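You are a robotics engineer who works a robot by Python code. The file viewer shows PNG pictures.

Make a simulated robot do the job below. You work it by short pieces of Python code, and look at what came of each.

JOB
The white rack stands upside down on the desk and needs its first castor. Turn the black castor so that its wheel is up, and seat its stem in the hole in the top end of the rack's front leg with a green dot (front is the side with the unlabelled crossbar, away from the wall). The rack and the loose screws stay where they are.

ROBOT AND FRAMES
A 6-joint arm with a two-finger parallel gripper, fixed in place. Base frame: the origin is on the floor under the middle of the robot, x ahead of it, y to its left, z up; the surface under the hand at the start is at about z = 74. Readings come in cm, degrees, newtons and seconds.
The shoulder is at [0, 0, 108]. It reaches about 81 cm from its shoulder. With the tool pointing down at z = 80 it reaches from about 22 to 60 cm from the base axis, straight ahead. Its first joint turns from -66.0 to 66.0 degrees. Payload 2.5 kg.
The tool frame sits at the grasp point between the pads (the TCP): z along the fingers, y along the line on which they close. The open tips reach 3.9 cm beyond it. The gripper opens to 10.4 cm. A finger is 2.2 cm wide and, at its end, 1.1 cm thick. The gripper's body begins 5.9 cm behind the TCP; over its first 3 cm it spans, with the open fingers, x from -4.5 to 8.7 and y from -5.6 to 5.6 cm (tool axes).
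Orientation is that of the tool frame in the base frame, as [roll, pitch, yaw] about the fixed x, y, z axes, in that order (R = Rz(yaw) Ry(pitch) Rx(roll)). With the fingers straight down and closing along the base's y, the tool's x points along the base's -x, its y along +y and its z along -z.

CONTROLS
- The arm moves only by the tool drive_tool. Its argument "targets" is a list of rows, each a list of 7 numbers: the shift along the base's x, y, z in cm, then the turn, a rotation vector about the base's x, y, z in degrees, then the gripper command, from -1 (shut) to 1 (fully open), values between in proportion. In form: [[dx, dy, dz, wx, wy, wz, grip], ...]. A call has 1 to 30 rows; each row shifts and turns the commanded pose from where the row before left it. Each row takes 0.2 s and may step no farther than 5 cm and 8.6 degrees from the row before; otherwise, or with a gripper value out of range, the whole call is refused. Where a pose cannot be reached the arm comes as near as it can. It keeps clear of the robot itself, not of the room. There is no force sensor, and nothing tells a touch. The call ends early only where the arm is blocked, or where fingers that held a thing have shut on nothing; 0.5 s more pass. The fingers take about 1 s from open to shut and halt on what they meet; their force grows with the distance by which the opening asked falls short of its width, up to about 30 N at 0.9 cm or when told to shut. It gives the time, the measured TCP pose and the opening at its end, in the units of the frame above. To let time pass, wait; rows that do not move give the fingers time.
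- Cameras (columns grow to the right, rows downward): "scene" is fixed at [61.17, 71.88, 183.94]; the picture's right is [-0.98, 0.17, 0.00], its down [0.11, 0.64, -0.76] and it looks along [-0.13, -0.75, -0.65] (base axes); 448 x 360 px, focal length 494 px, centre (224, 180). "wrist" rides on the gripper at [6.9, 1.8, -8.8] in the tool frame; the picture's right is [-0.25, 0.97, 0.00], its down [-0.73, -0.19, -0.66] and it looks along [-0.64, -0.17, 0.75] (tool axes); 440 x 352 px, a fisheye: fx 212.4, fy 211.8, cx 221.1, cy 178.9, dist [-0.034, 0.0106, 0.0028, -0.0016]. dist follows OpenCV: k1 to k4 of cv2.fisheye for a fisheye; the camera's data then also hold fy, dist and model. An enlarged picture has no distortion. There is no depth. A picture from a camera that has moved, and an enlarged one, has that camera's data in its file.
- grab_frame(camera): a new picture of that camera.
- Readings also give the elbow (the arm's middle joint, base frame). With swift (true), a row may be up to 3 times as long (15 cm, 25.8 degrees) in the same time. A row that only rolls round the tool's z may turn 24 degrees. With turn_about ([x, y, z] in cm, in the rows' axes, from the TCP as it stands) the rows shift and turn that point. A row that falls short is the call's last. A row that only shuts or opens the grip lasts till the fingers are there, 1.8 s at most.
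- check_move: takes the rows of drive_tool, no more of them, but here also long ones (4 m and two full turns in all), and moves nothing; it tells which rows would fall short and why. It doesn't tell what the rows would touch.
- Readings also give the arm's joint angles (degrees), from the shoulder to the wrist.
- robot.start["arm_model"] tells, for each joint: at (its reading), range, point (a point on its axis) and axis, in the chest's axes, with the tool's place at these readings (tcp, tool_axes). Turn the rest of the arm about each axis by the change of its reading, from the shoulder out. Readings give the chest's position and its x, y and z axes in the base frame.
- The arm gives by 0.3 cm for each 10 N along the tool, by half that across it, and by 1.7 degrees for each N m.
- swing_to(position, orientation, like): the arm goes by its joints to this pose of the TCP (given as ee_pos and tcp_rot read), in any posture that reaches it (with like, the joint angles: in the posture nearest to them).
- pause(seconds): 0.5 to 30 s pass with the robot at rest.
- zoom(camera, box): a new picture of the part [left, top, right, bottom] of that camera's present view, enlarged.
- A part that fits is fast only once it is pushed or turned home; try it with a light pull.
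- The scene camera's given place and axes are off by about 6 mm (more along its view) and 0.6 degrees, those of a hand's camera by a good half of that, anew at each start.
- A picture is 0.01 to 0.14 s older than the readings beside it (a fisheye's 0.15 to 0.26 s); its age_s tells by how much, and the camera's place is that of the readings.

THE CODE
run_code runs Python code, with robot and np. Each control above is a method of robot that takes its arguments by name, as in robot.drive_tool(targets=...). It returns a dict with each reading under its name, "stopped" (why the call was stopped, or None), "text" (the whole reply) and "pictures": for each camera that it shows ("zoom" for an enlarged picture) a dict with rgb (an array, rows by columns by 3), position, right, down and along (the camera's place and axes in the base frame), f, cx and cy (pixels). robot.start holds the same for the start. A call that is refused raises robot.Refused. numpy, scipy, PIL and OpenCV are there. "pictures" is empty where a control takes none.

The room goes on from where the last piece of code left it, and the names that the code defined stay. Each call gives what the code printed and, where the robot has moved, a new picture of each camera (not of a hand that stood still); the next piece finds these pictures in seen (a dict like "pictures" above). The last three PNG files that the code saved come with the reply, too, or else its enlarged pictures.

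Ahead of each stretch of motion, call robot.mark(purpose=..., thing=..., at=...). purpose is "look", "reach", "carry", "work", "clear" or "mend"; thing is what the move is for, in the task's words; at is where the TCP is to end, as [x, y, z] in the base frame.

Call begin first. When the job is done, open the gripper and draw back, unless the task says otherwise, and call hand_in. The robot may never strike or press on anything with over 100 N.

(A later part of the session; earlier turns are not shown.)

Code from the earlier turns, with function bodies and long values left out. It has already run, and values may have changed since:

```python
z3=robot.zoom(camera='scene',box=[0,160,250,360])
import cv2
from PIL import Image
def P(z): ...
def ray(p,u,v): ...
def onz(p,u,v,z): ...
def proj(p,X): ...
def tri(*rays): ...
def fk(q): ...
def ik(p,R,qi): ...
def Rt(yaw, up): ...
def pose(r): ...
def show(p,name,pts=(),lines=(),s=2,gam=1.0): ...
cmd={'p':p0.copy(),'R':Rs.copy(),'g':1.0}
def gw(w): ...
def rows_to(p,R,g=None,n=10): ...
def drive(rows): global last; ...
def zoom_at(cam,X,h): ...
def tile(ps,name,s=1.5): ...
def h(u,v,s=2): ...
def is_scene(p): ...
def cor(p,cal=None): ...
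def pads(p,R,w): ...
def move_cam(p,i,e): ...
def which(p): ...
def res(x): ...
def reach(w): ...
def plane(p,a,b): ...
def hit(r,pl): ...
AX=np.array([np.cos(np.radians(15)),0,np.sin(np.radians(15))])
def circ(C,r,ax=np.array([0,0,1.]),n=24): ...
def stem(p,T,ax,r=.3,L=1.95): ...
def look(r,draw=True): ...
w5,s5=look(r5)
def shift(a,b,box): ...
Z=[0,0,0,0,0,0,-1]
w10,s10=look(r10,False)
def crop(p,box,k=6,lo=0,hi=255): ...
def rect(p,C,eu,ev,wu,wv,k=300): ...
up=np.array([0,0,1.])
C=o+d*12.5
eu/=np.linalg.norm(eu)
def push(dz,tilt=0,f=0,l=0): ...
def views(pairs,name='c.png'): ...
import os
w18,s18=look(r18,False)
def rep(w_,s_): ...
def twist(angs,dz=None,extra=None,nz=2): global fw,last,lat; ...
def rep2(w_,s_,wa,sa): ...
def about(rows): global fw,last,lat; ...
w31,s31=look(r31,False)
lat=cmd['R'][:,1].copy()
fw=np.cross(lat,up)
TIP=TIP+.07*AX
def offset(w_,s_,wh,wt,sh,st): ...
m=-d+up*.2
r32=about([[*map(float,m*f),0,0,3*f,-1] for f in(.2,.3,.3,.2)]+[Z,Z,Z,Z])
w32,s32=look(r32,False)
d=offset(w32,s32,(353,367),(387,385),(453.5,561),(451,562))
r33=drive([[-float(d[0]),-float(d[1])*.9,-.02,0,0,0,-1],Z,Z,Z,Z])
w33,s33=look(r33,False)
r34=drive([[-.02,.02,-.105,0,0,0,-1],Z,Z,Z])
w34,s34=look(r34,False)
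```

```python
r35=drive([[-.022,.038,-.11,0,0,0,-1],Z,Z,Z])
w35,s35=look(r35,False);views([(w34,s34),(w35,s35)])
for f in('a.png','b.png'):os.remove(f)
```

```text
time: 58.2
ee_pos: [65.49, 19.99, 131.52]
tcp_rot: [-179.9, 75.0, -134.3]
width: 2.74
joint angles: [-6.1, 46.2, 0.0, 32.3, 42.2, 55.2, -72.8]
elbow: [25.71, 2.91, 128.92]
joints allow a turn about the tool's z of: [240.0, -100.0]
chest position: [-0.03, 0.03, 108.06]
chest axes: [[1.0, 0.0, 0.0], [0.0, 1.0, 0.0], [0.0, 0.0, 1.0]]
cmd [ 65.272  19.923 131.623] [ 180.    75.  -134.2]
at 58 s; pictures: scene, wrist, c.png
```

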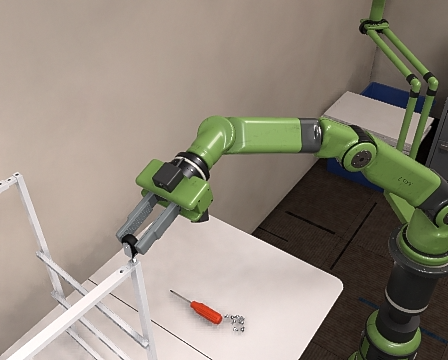

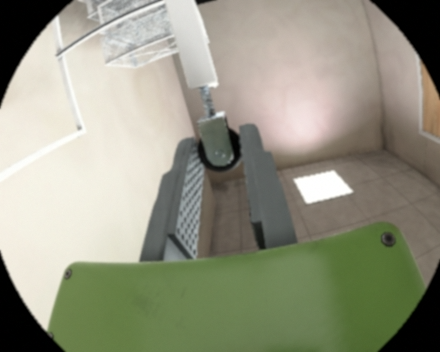

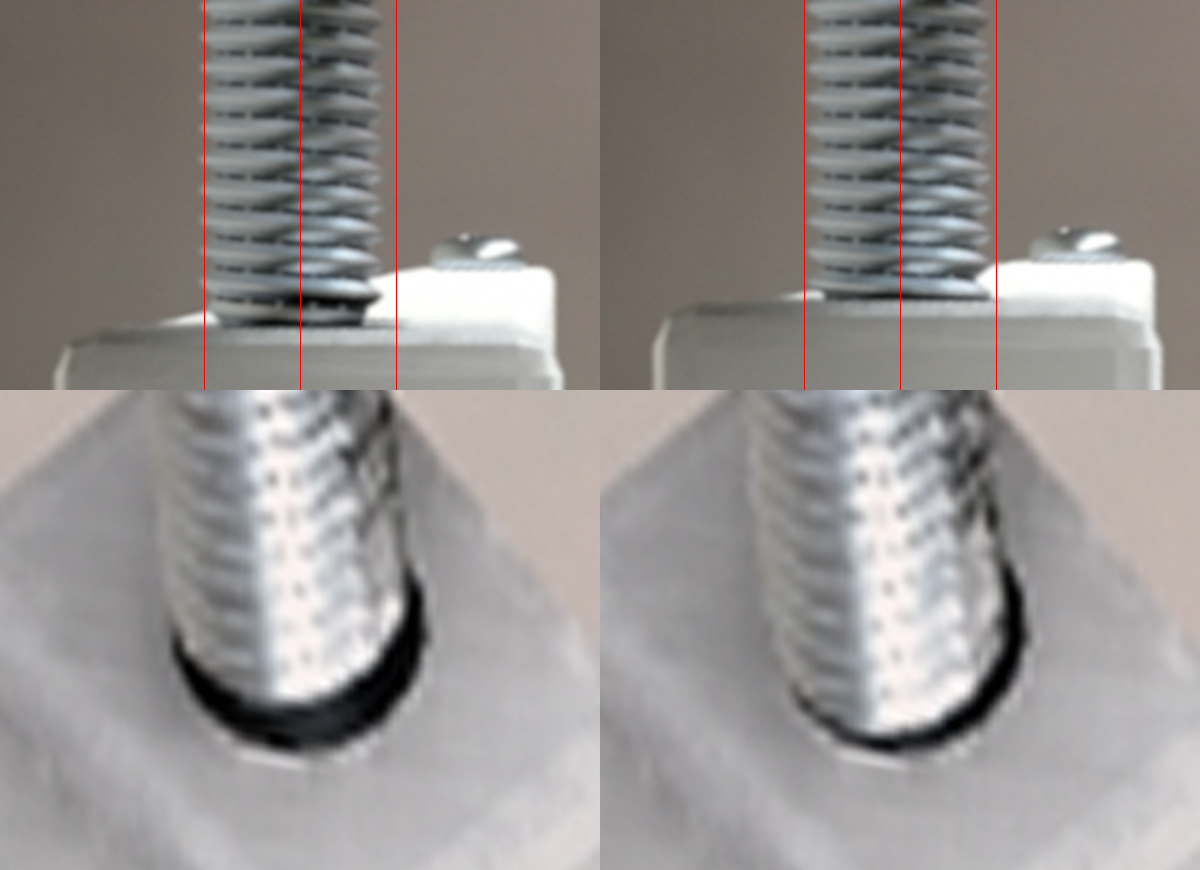

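```python
c=cmd['p']+cmd['R']@TIP
robot.mark(purpose='work',thing="turn the castor's stem home in the hole of the front leg",at=[float(x) for x in c-.3*up-Rt(-11,75)@TIP])
r36=drive([[-.02,.015,-.12,0,0,0,-1],push(-.16),Z,Z])
w36,s36=look(r36,False)
r37=about([[0,0,0,0,0,a,-1] for a in(-.8,-1.7,-2.5,-2.5,-2.5,-2.5,-1.7,-.8)]+[Z,Z])
w37,s37=look(r37,False);views([(w35,s35),(w36,s36),(w37,s37)])
```

```text
time: 59.2
ee_pos: [65.36, 19.92, 131.38]
tcp_rot: [-179.9, 75.2, -134.0]
width: 2.74
joint angles: [-6.1, 45.8, 0.0, 33.6, 43.2, 54.6, -73.7]
elbow: [25.46, 2.81, 128.89]
joints allow a turn about the tool's z of: [240.0, -100.0]
chest position: [-0.03, 0.03, 108.06]
chest axes: [[1.0, 0.0, 0.0], [0.0, 1.0, 0.0], [0.0, 0.0, 1.0]]
cmd [ 65.252  19.938 131.343] [ 180.    75.  -134.2]
time: 61.3
ee_pos: [65.17, 20.31, 131.44]
tcp_rot: [-179.6, 75.1, -148.6]
width: 2.74
joint angles: [-11.8, 36.9, 0.0, 50.4, 38.9, 30.0, -56.3]
elbow: [21.61, 4.75, 132.73]
joints allow a turn about the tool's z of: [230.0, -110.0]
chest position: [-0.03, 0.03, 108.06]
chest axes: [[1.0, 0.0, 0.0], [0.0, 1.0, 0.0], [0.0, 0.0, 1.0]]
cmd [ 64.948  20.361 131.343] [ 180.    75.  -149.2] tip [ 66.705  21.304 126.783]
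at 61 s; pictures: scene, wrist, a.png, b.png, c.png
```

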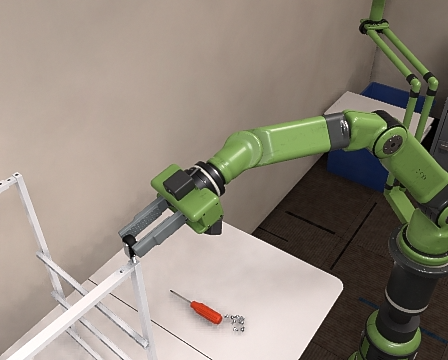

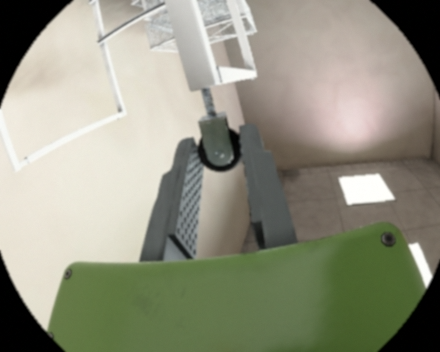

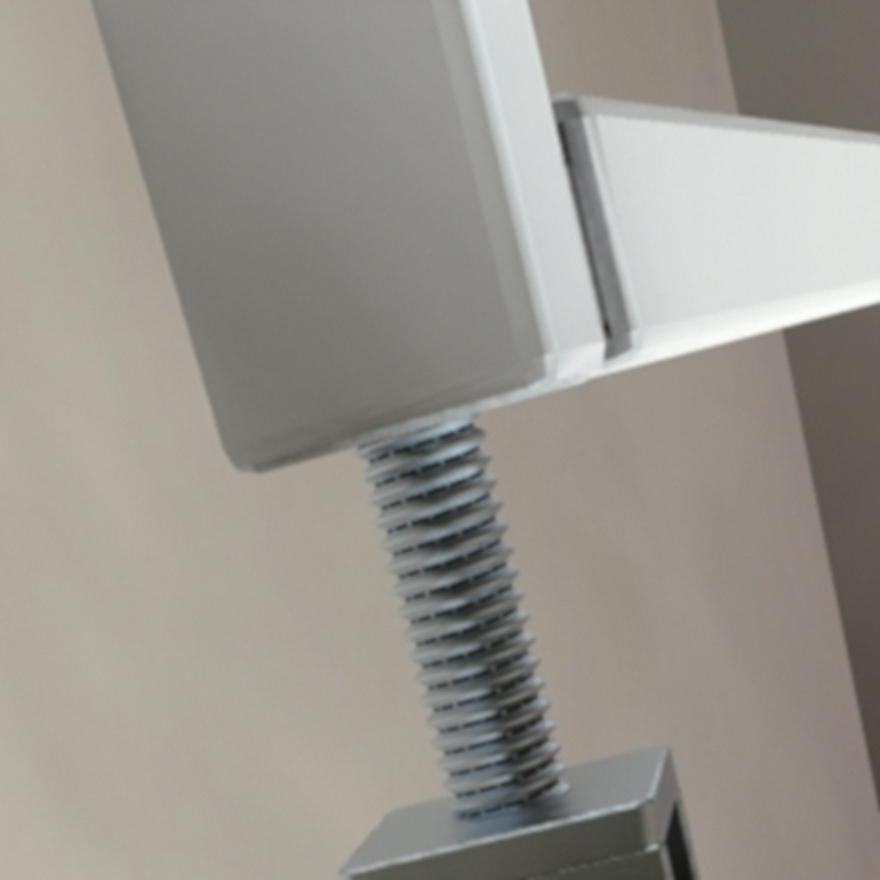

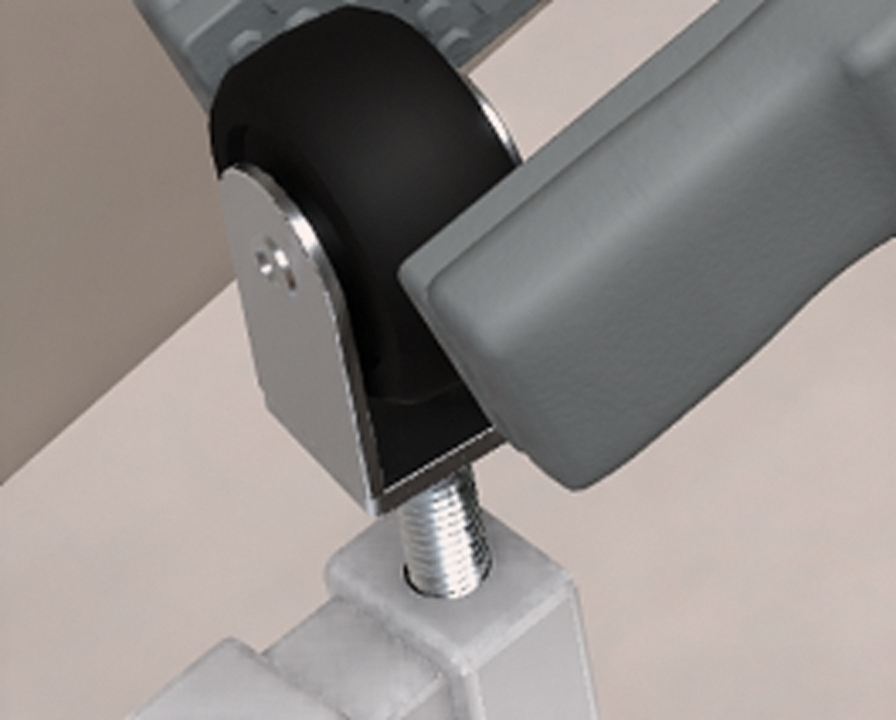

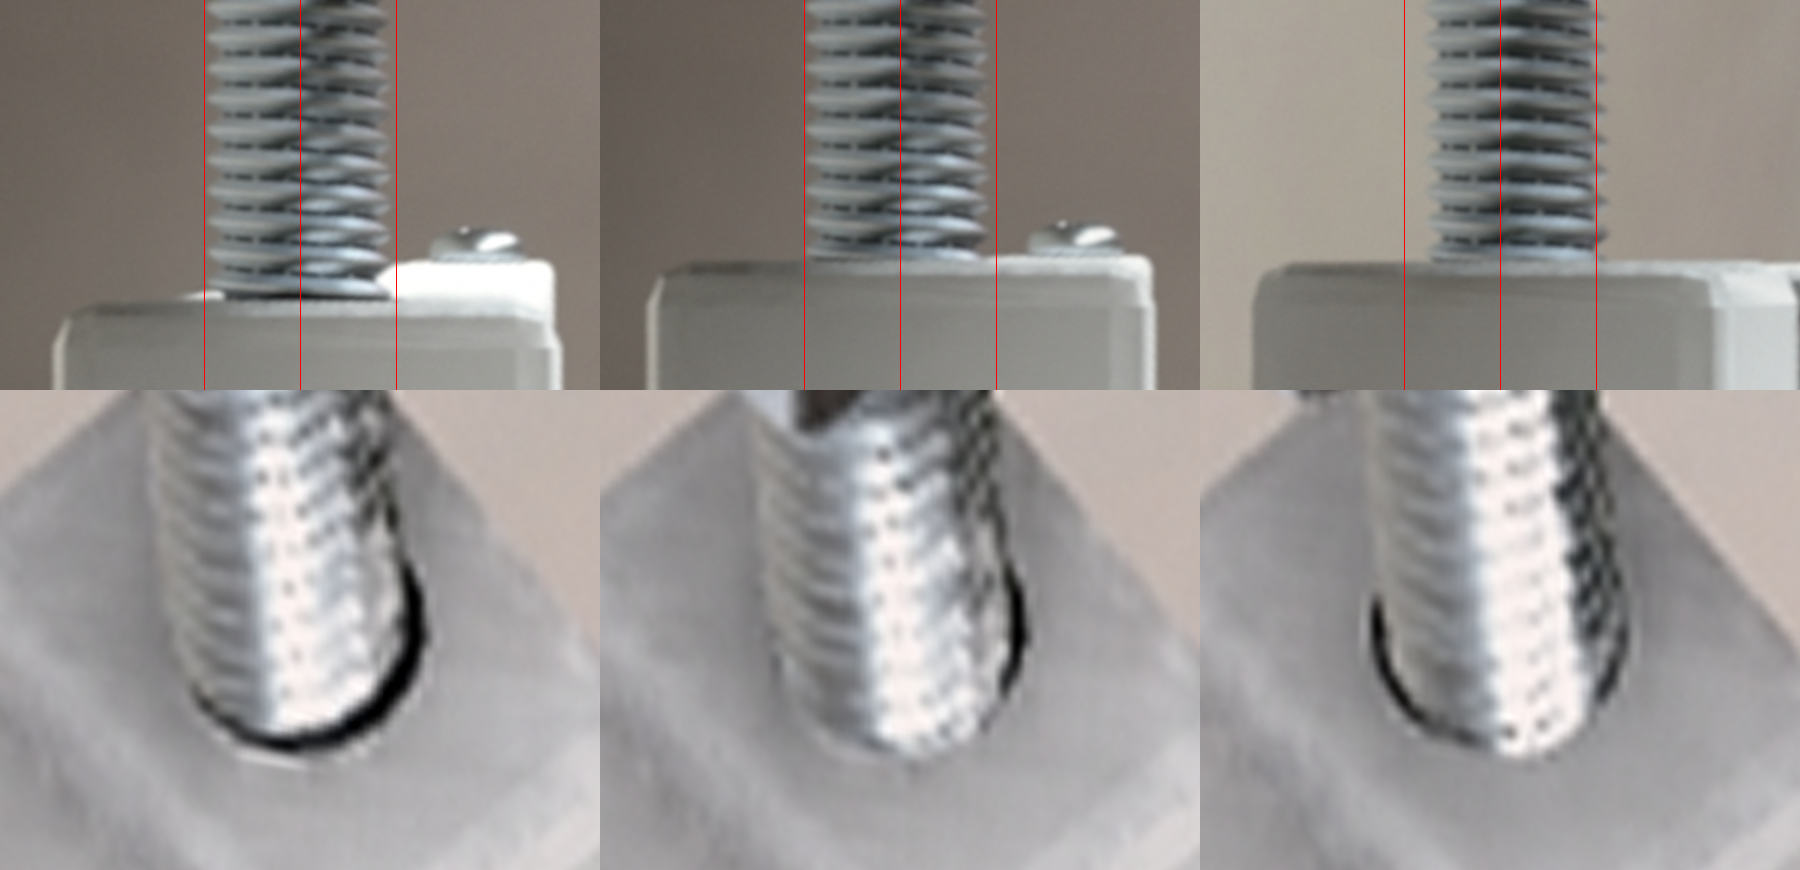

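```python
angs=[-.8,-1.5]+[-2]*9+[-1.2,-.5]
ex=(.05*lat-.03*fw-.08*up)/len(angs)
r38=about([[*map(float,ex),0,0,a,-1] for a in angs]+[Z])
w38,s38=look(r38,False)
angs=[-.8,-1.7]+[-2.5]*6+[-1.7,-.8]
r39=about([[0,0,0,0,0,a,-1] for a in angs]+[Z,Z])
w39,s39=look(r39,False);views([(w37,s37),(w38,s38),(w39,s39)])
```

```text
time: 64.2
ee_pos: [64.83, 21.07, 131.42]
tcp_rot: [179.6, 75.5, -171.5]
width: 2.74
joint angles: [-21.7, 35.5, 0.0, 53.0, -43.4, 23.5, 33.1]
elbow: [19.8, 7.85, 133.15]
joints allow a turn about the tool's z of: [140.0, -200.0]
chest position: [-0.04, 0.03, 108.06]
chest axes: [[1.0, 0.0, 0.0001], [0.0, 1.0, 0.0], [-0.0001, 0.0, 1.0]]
cmd [ 64.671  21.115 131.263] [ 180.    75.  -171.2] tip [ 66.654  21.332 126.703]
time: 66.7
ee_pos: [64.83, 21.83, 131.37]
tcp_rot: [179.4, 75.6, 168.6]
width: 2.74
joint angles: [-29.7, 46.3, 0.0, 32.9, -73.4, 55.3, 45.5]
elbow: [21.96, 12.98, 128.75]
joints allow a turn about the tool's z of: [130.0, -210.0]
chest position: [-0.04, 0.03, 108.06]
chest axes: [[1.0, 0.0, 0.0001], [0.0, 1.0, 0.0], [-0.0001, 0.0, 1.0]]
cmd [ 64.716  21.807 131.263] [180.   75.  168.8] tip [ 66.654  21.332 126.703]
at 67 s; pictures: scene, wrist, a.png, b.png, c.png
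```

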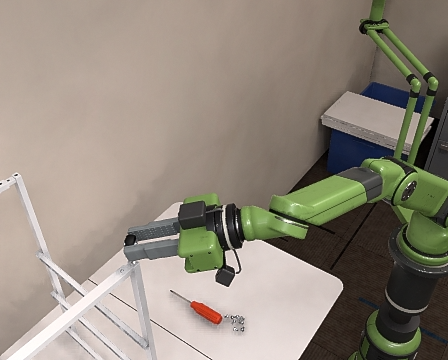

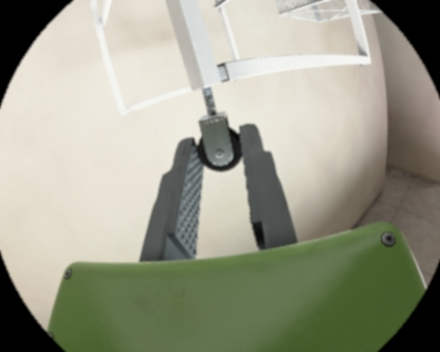

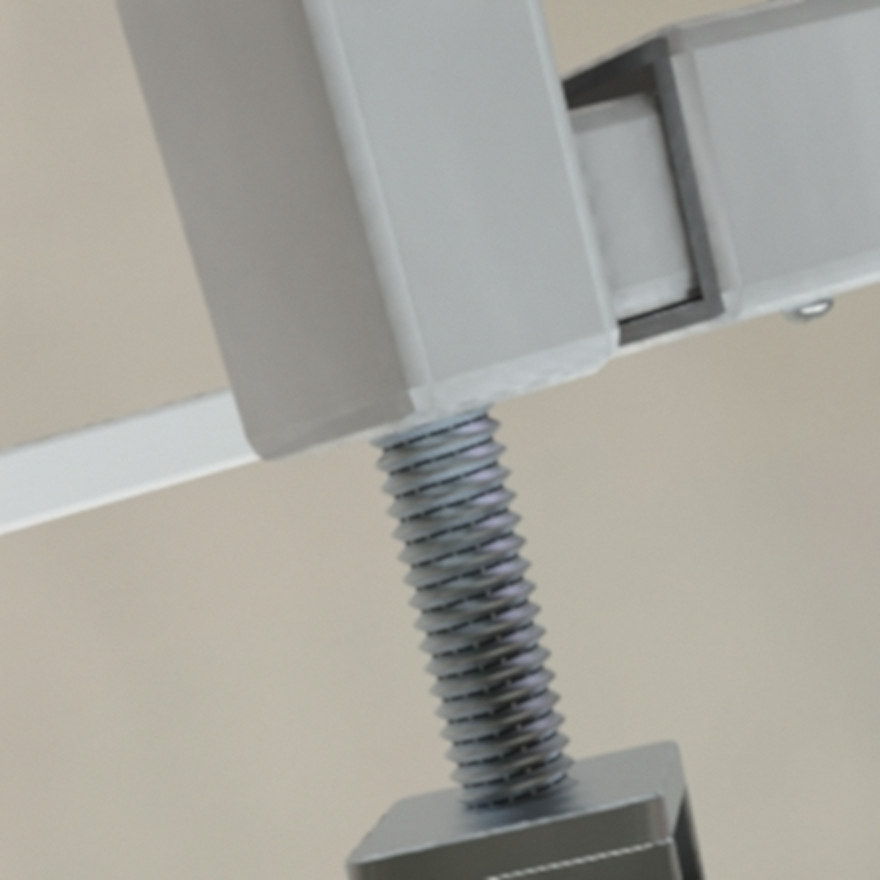

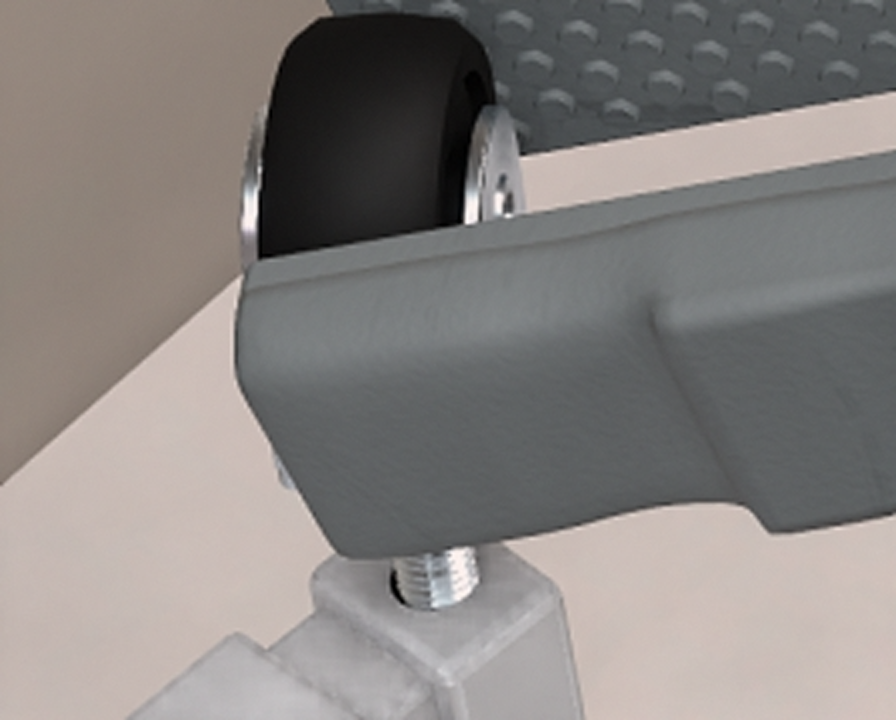

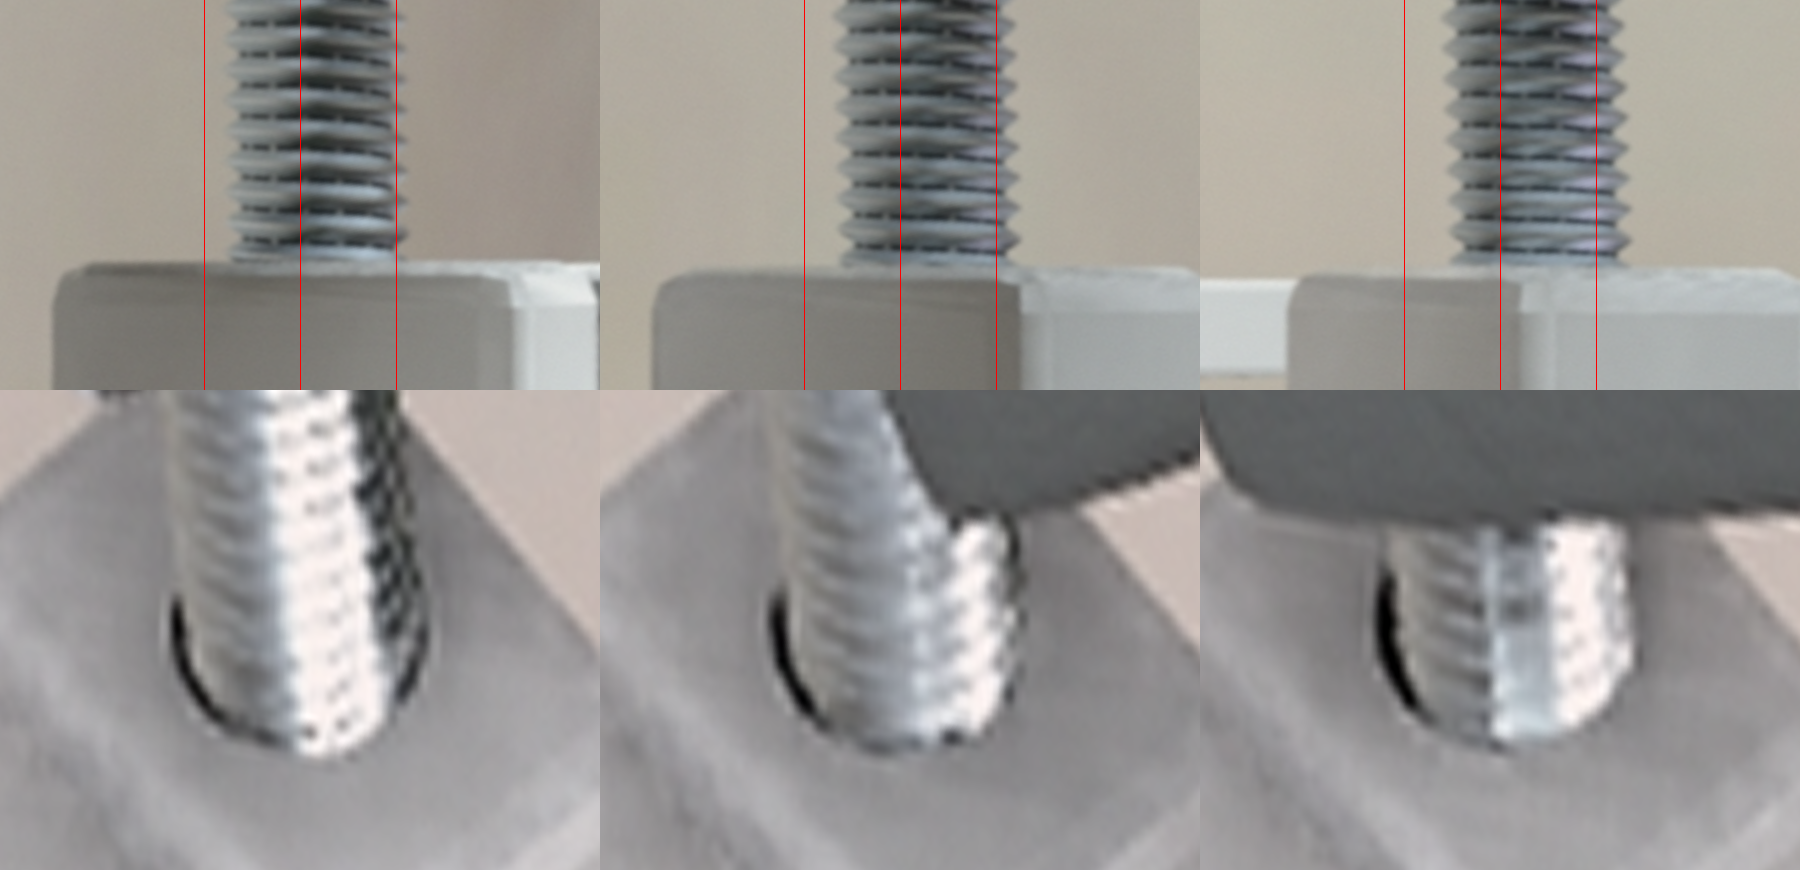

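```python
r40=drive([push(.25,0,0,.05),push(.22,0,0,.02),Z,Z,Z])
w40,s40=look(r40,False);views([(w39,s39),(w40,s40)])
sr=P(robot.zoom(camera='scene',box=[0,160,250,360]));tile([P(z3),sr],'b.png',2)
```

```text
time: 67.8
ee_pos: [64.87, 21.86, 131.4]
tcp_rot: [179.5, 75.1, 168.5]
width: 2.74
joint angles: [-29.7, 47.1, 0.0, 30.8, -72.2, 56.6, 43.3]
elbow: [22.55, 12.71, 128.42]
joints allow a turn about the tool's z of: [130.0, -210.0]
chest position: [-0.03, 0.03, 108.06]
chest axes: [[1.0, 0.0, 0.0], [0.0, 1.0, 0.0], [0.0, 0.0, 1.0]]
cmd [ 64.73   21.876 131.733] [180.   75.  168.8]
[(720, 896, 3), (720, 896, 3)]
at 68 s; pictures: scene, wrist, a.png, c.png, b.png
```

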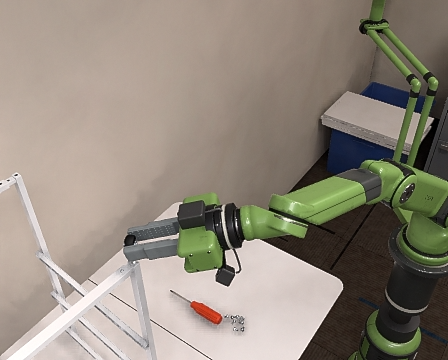

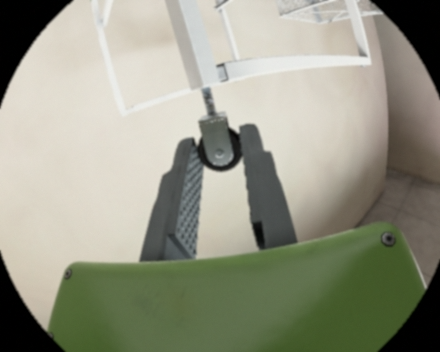

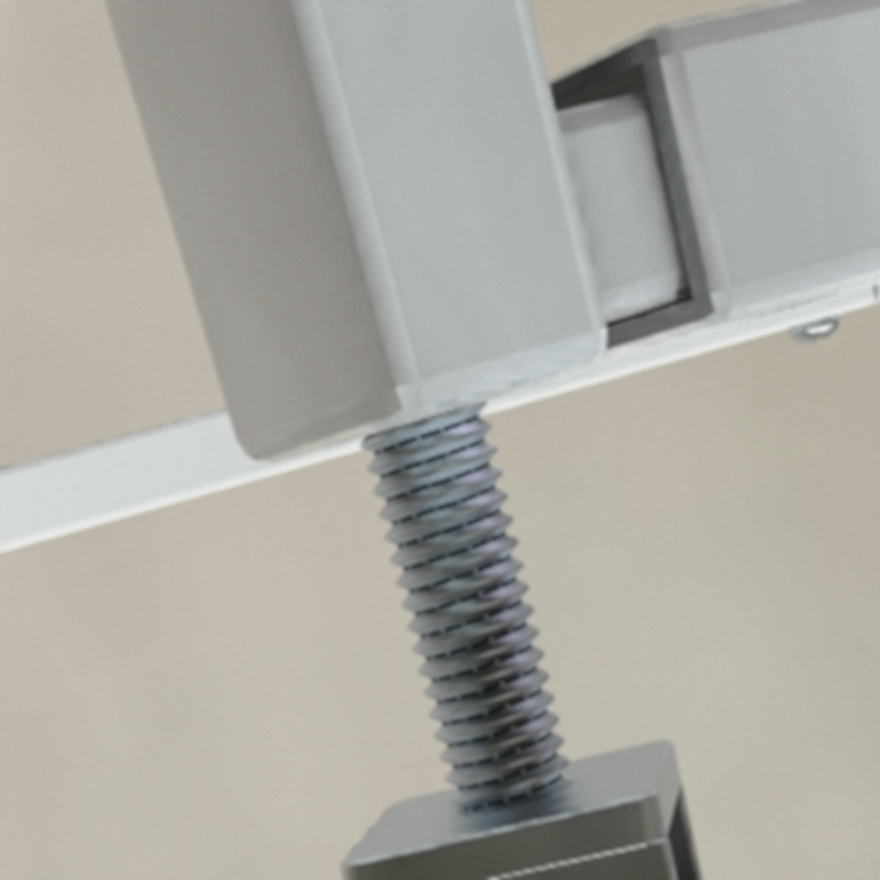

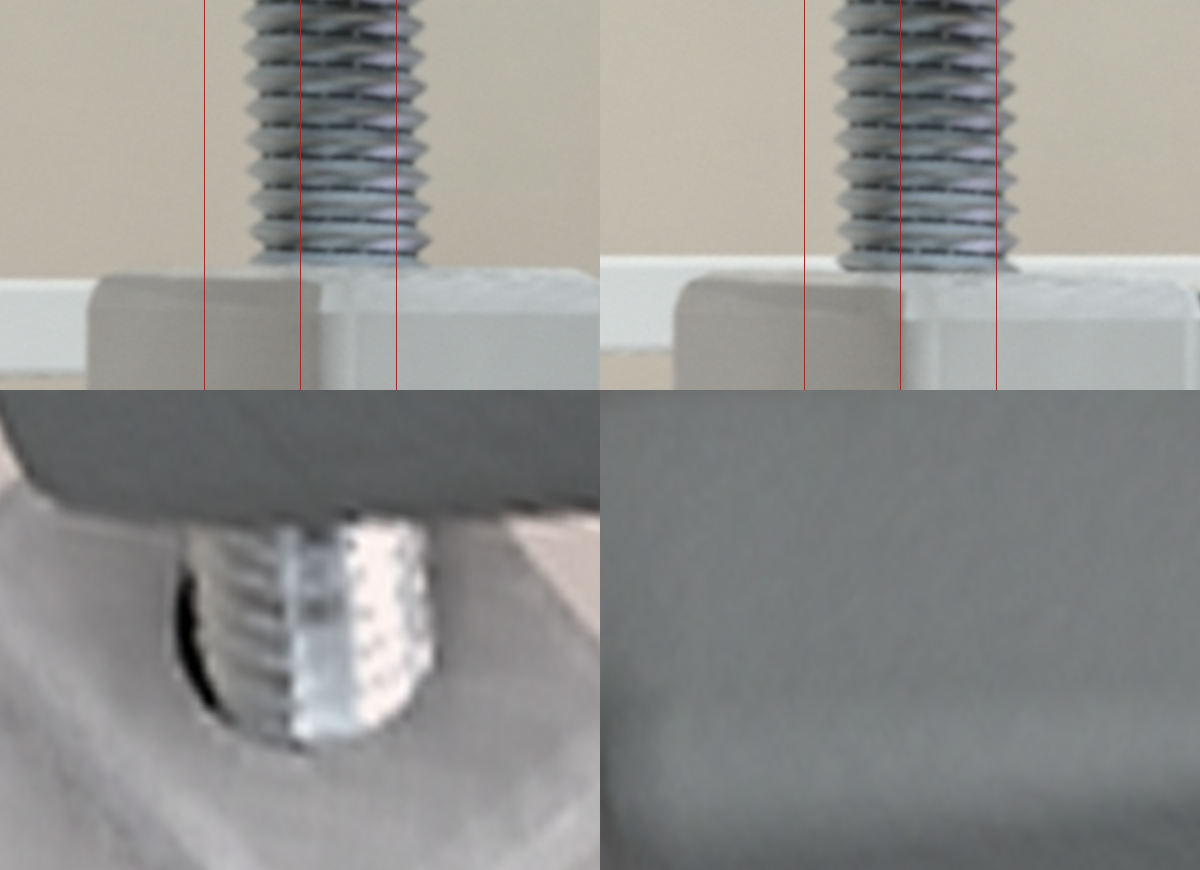

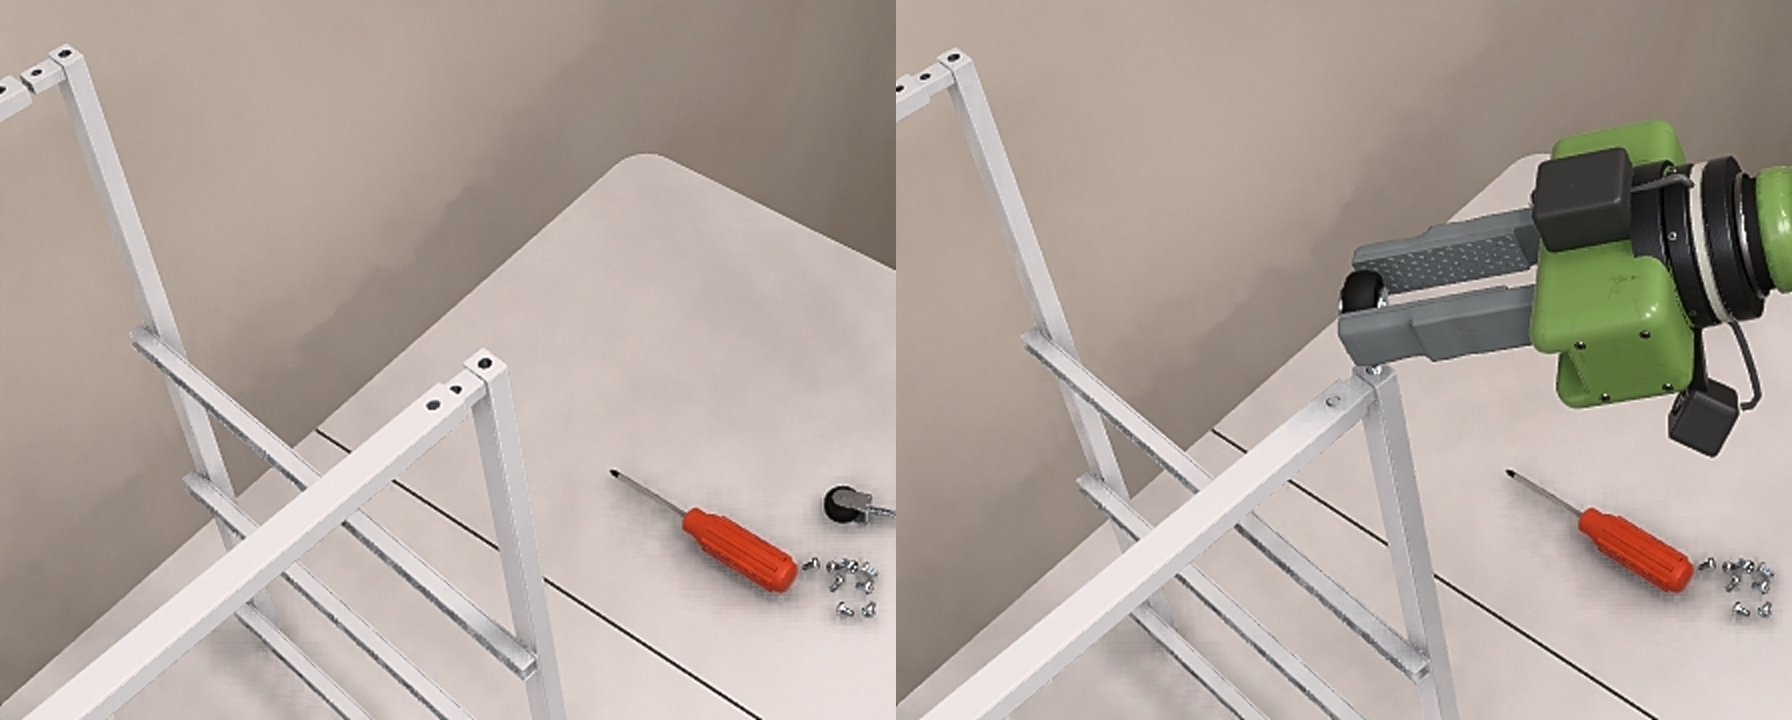

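```python
def shiftl(a,b,box,m=60):
    l,t,r_,bt=box
    ga=cv2.resize(cv2.cvtColor(np.array(a['rgb']).astype(np.uint8),cv2.COLOR_RGB2GRAY),None,fx=4,fy=4,interpolation=cv2.INTER_CUBIC)
    gb=cv2.resize(cv2.cvtColor(np.array(b['rgb']).astype(np.uint8),cv2.COLOR_RGB2GRAY),None,fx=4,fy=4,interpolation=cv2.INTER_CUBIC)
    L,T=max(0,2*(l-m)),max(0,2*(t-m))
    mm=cv2.matchTemplate(gb[T:2*(bt+m),L:2*(r_+m)],ga[2*t:2*bt,2*l:2*r_],cv2.TM_CCOEFF_NORMED);_,mx,_,loc=cv2.minMaxLoc(mm)
    return (loc[0]+L)/2-l,(loc[1]+T)/2-t,round(mx,3)
def views(pairs,name='c.png'):
    A_=[];B_=[]
    for w_,s_ in pairs:
        q=dict(w10);q['rgb']=w_['rgb'];im=rect(q,C,eu,up,1.2,(-.6,.9),250)
        A_.append(im[:,:600])
        du,dv,sc=shiftl(s39,s_,[300,565,350,635])
        C2=onz(s5,*h(433.5+du,576+dv),127.05);print('leg',du,dv,sc)
        B_.append(rect(s_,C2,np.array([-1.,0,0]),np.array([0,-1.,0]),.75,(-.6,.6),400)[:,:600])
    Image.fromarray(np.vstack([np.hstack(A_),np.hstack(B_)])).save(name)
r41=drive([push(.11),Z,Z,Z])
w41,s41=look(r41,False);views([(w39,s39),(w40,s40),(w41,s41)])
```

```text
time: 68.7
ee_pos: [64.78, 21.82, 131.61]
tcp_rot: [179.4, 75.0, 168.4]
width: 2.74
joint angles: [-29.7, 47.4, 0.0, 29.6, -71.7, 57.2, 42.2]
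elbow: [22.9, 12.95, 128.36]
joints allow a turn about the tool's z of: [130.0, -210.0]
chest position: [-0.03, 0.03, 108.06]
chest axes: [[1.0, 0.0, 0.0], [0.0, 1.0, 0.0], [0.0, 0.0, 1.0]]
cmd [ 64.73   21.876 131.843] [180.   75.  168.8]
leg 0.0 0.0 1.0
leg 0.0 0.0 0.983
leg 0.0 -0.5 0.986
at 69 s; pictures: scene, wrist, a.png, b.png, c.png
```

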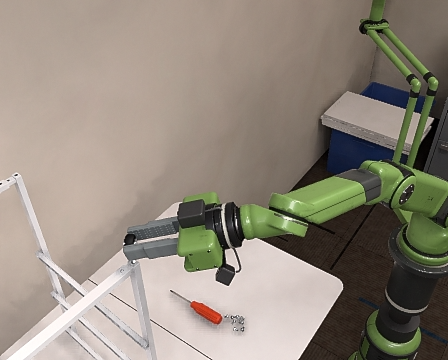

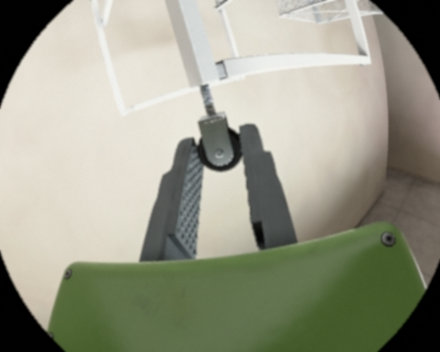

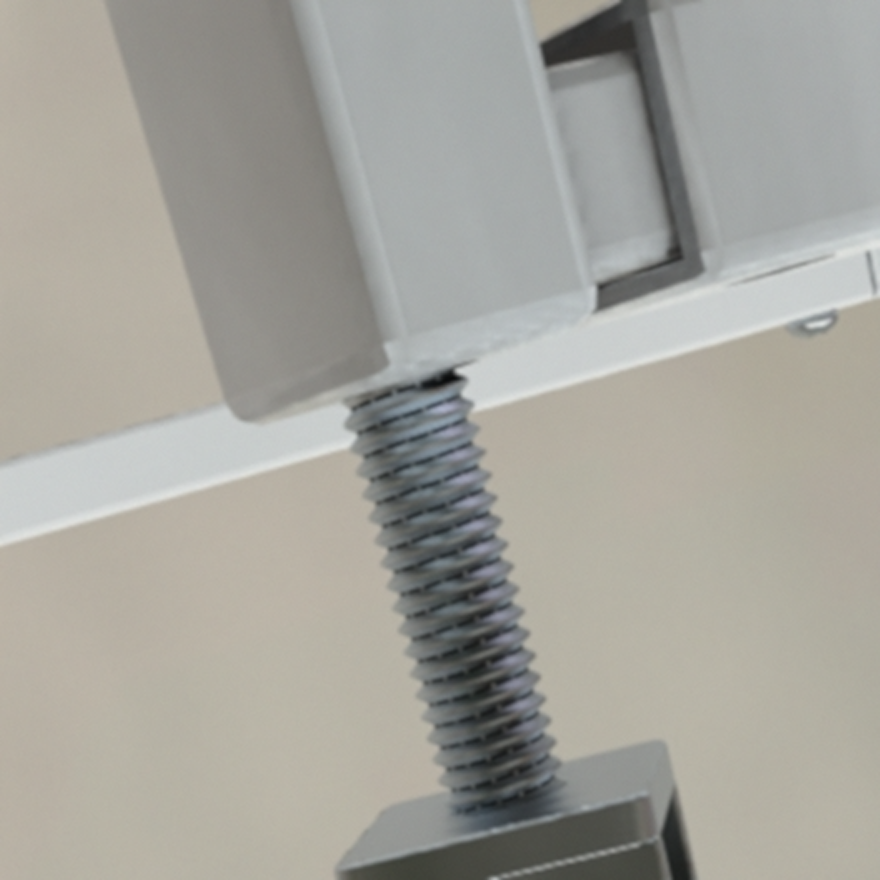

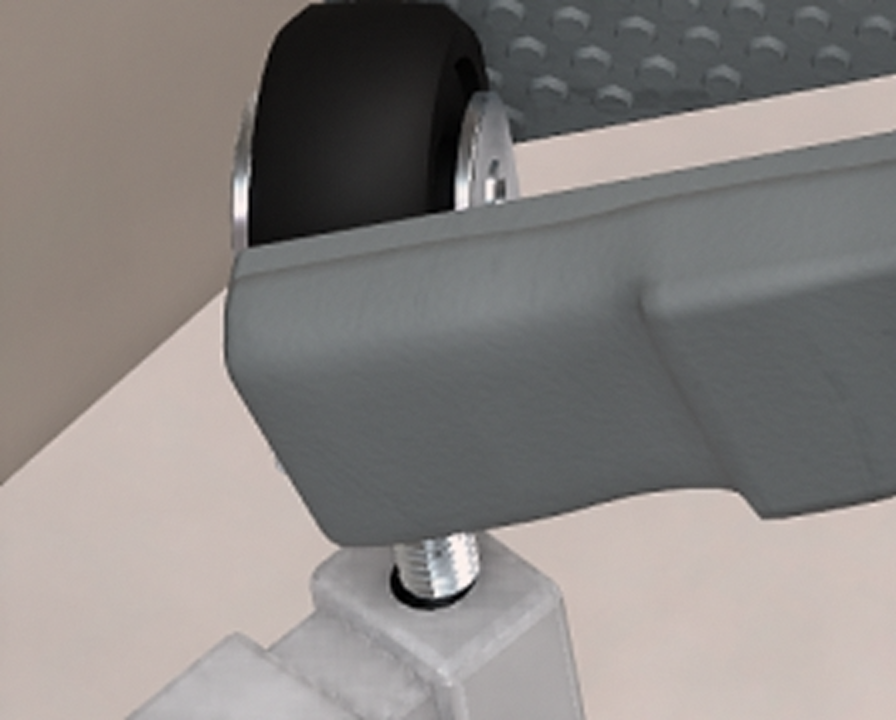

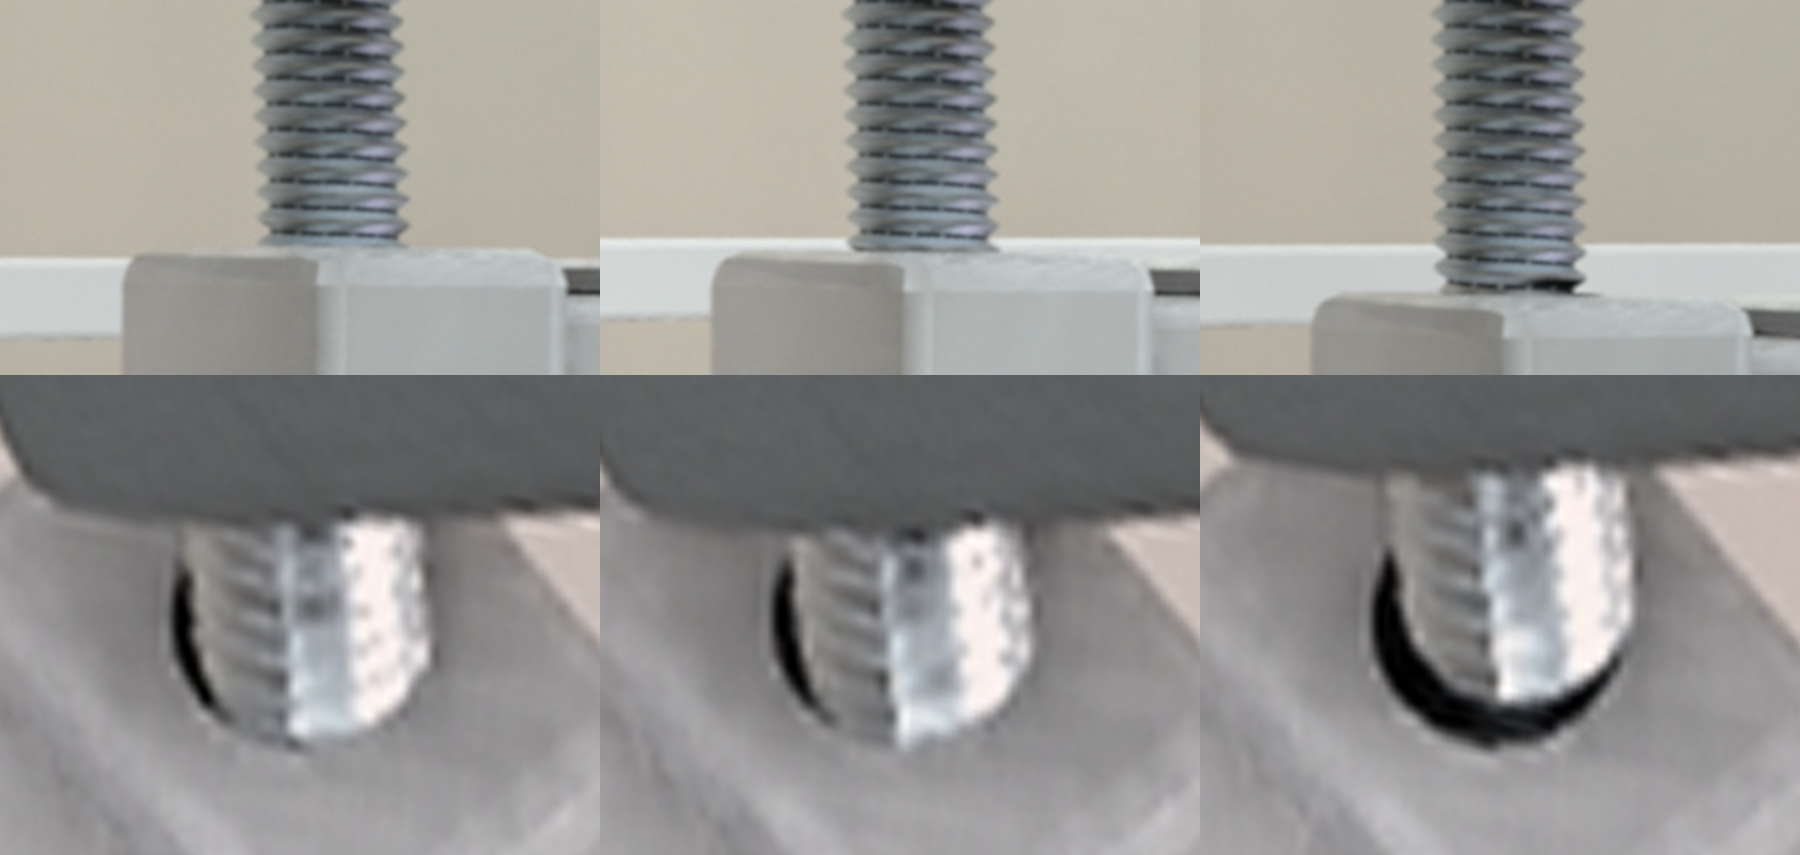

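```python
ims=[]
for w_ in(w18,w36,w37,w38,w39,w40):
    q=dict(w10);q['rgb']=w_['rgb'];im=rect(q,C+eu*.08,eu,up,1.1,(-.4,.15),700)
    im=np.clip((im.astype(float)-70)*1.8,0,255).astype(np.uint8)
    ims.append(im)
Image.fromarray(np.vstack(ims[:3])).save('a.png');Image.fromarray(np.vstack(ims[3:])).save('b.png');print(ims[0].shape)
```

```text
(386, 1541, 3)
at 69 s; pictures: a.png, b.png
```

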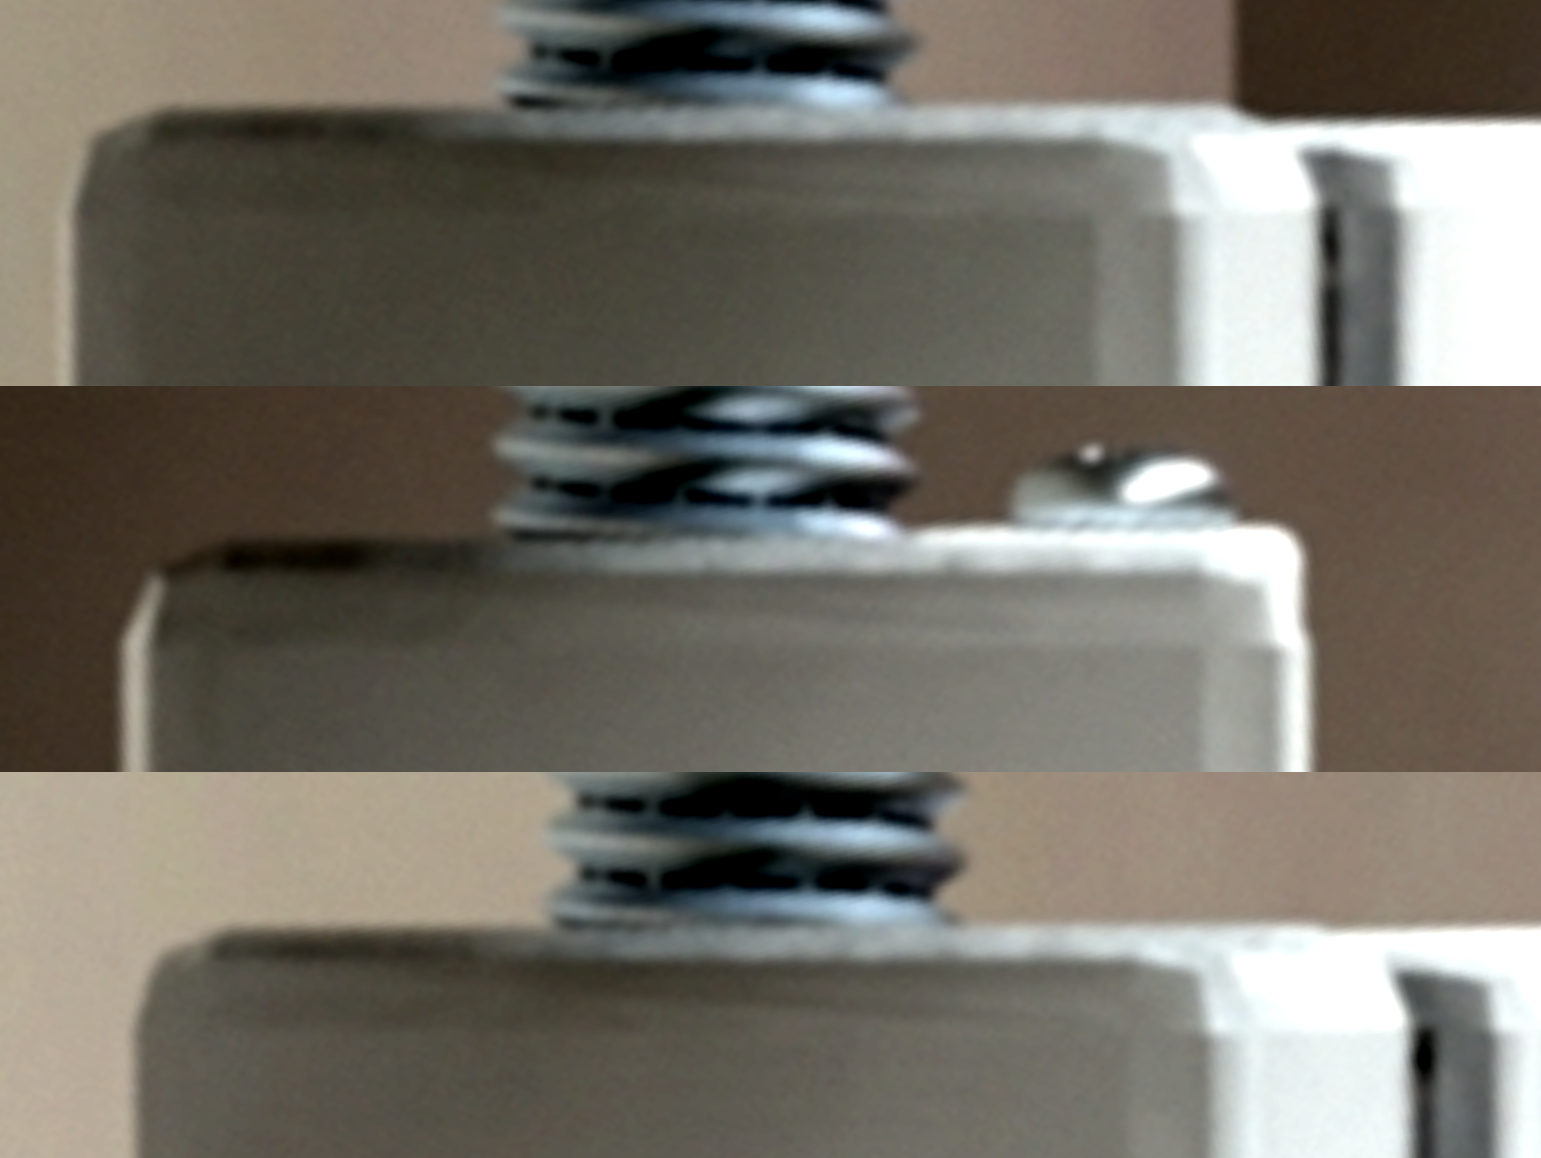

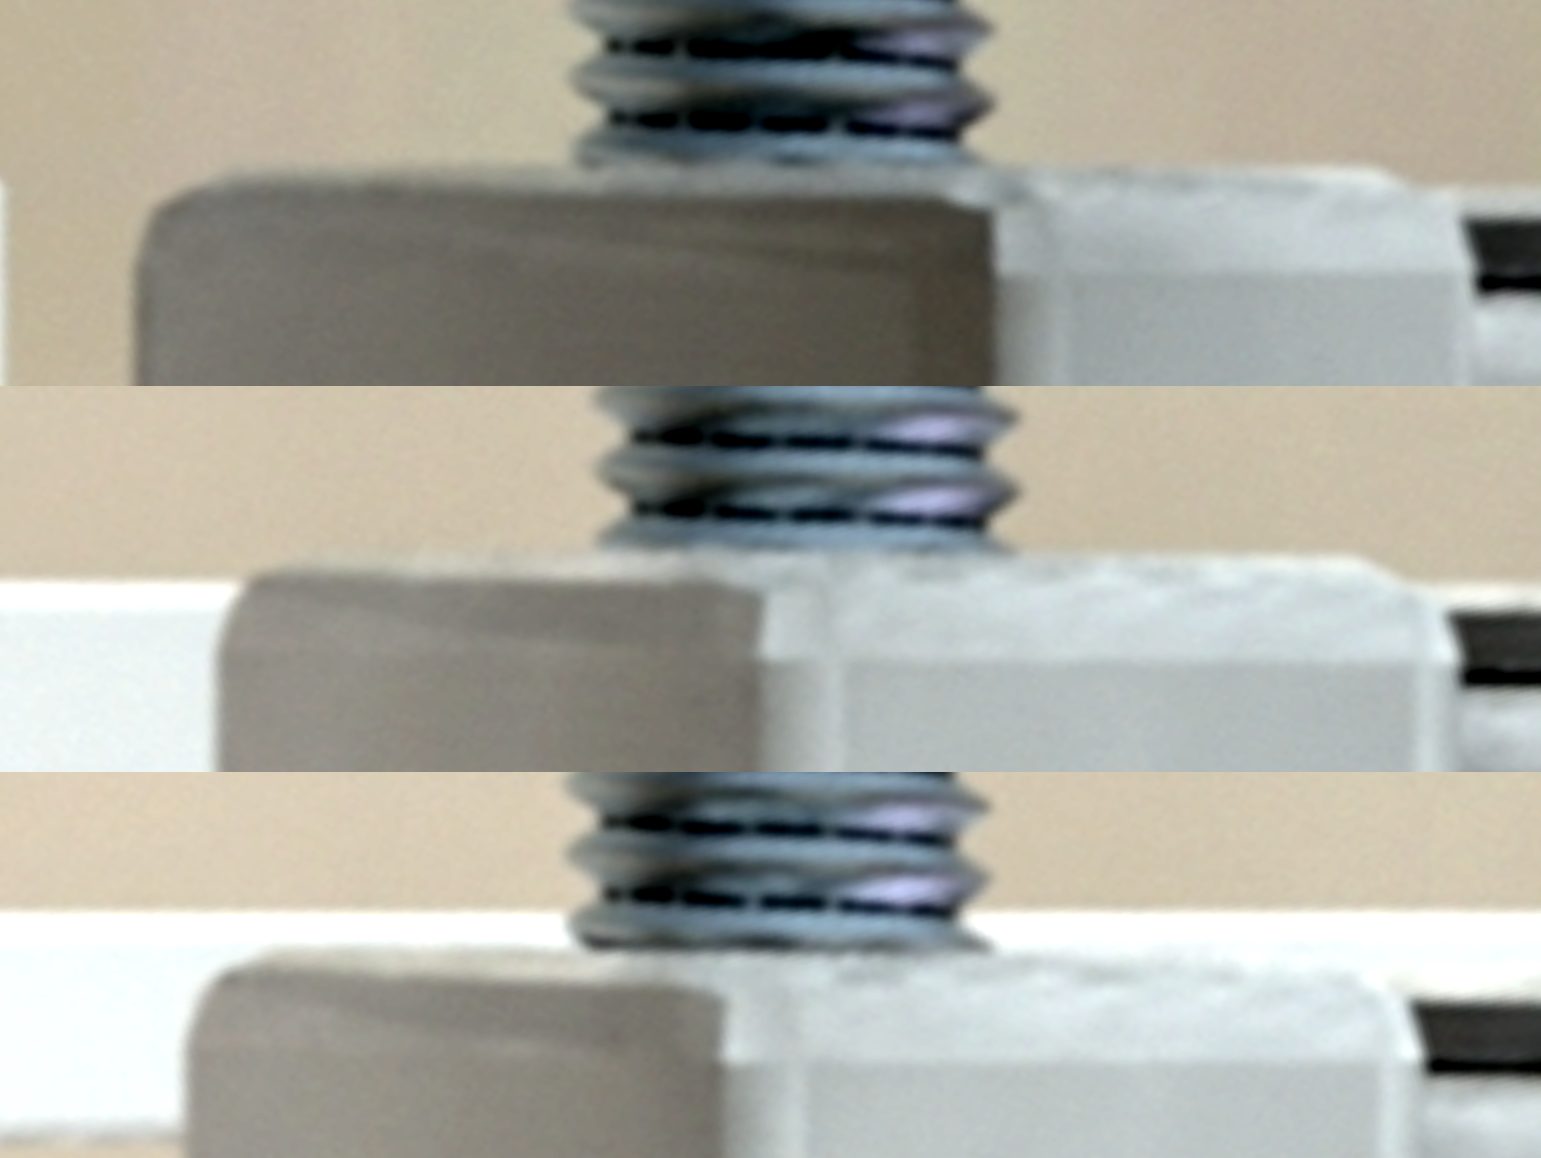

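```python
r42=drive([[.05,.055,.07,0,0,0,-1],Z,Z,Z])
w42,s42=look(r42,False);views([(w41,s41),(w42,s42)])
for f in('a.png','b.png'):os.remove(f)
```

```text
time: 69.7
ee_pos: [64.89, 21.9, 131.73]
tcp_rot: [179.4, 75.0, 168.5]
width: 2.74
joint angles: [-29.6, 48.0, 0.0, 28.2, -71.2, 57.6, 41.1]
elbow: [22.85, 13.05, 128.03]
joints allow a turn about the tool's z of: [130.0, -210.0]
chest position: [-0.03, 0.03, 108.06]
chest axes: [[1.0, 0.0, 0.0], [0.0, 1.0, 0.0], [0.0, 0.0, 1.0]]
cmd [ 64.78   21.931 131.913] [180.   75.  168.8]
leg 0.0 -0.5 0.986
leg 0.0 -0.5 0.972
at 70 s; pictures: scene, wrist, c.png
```

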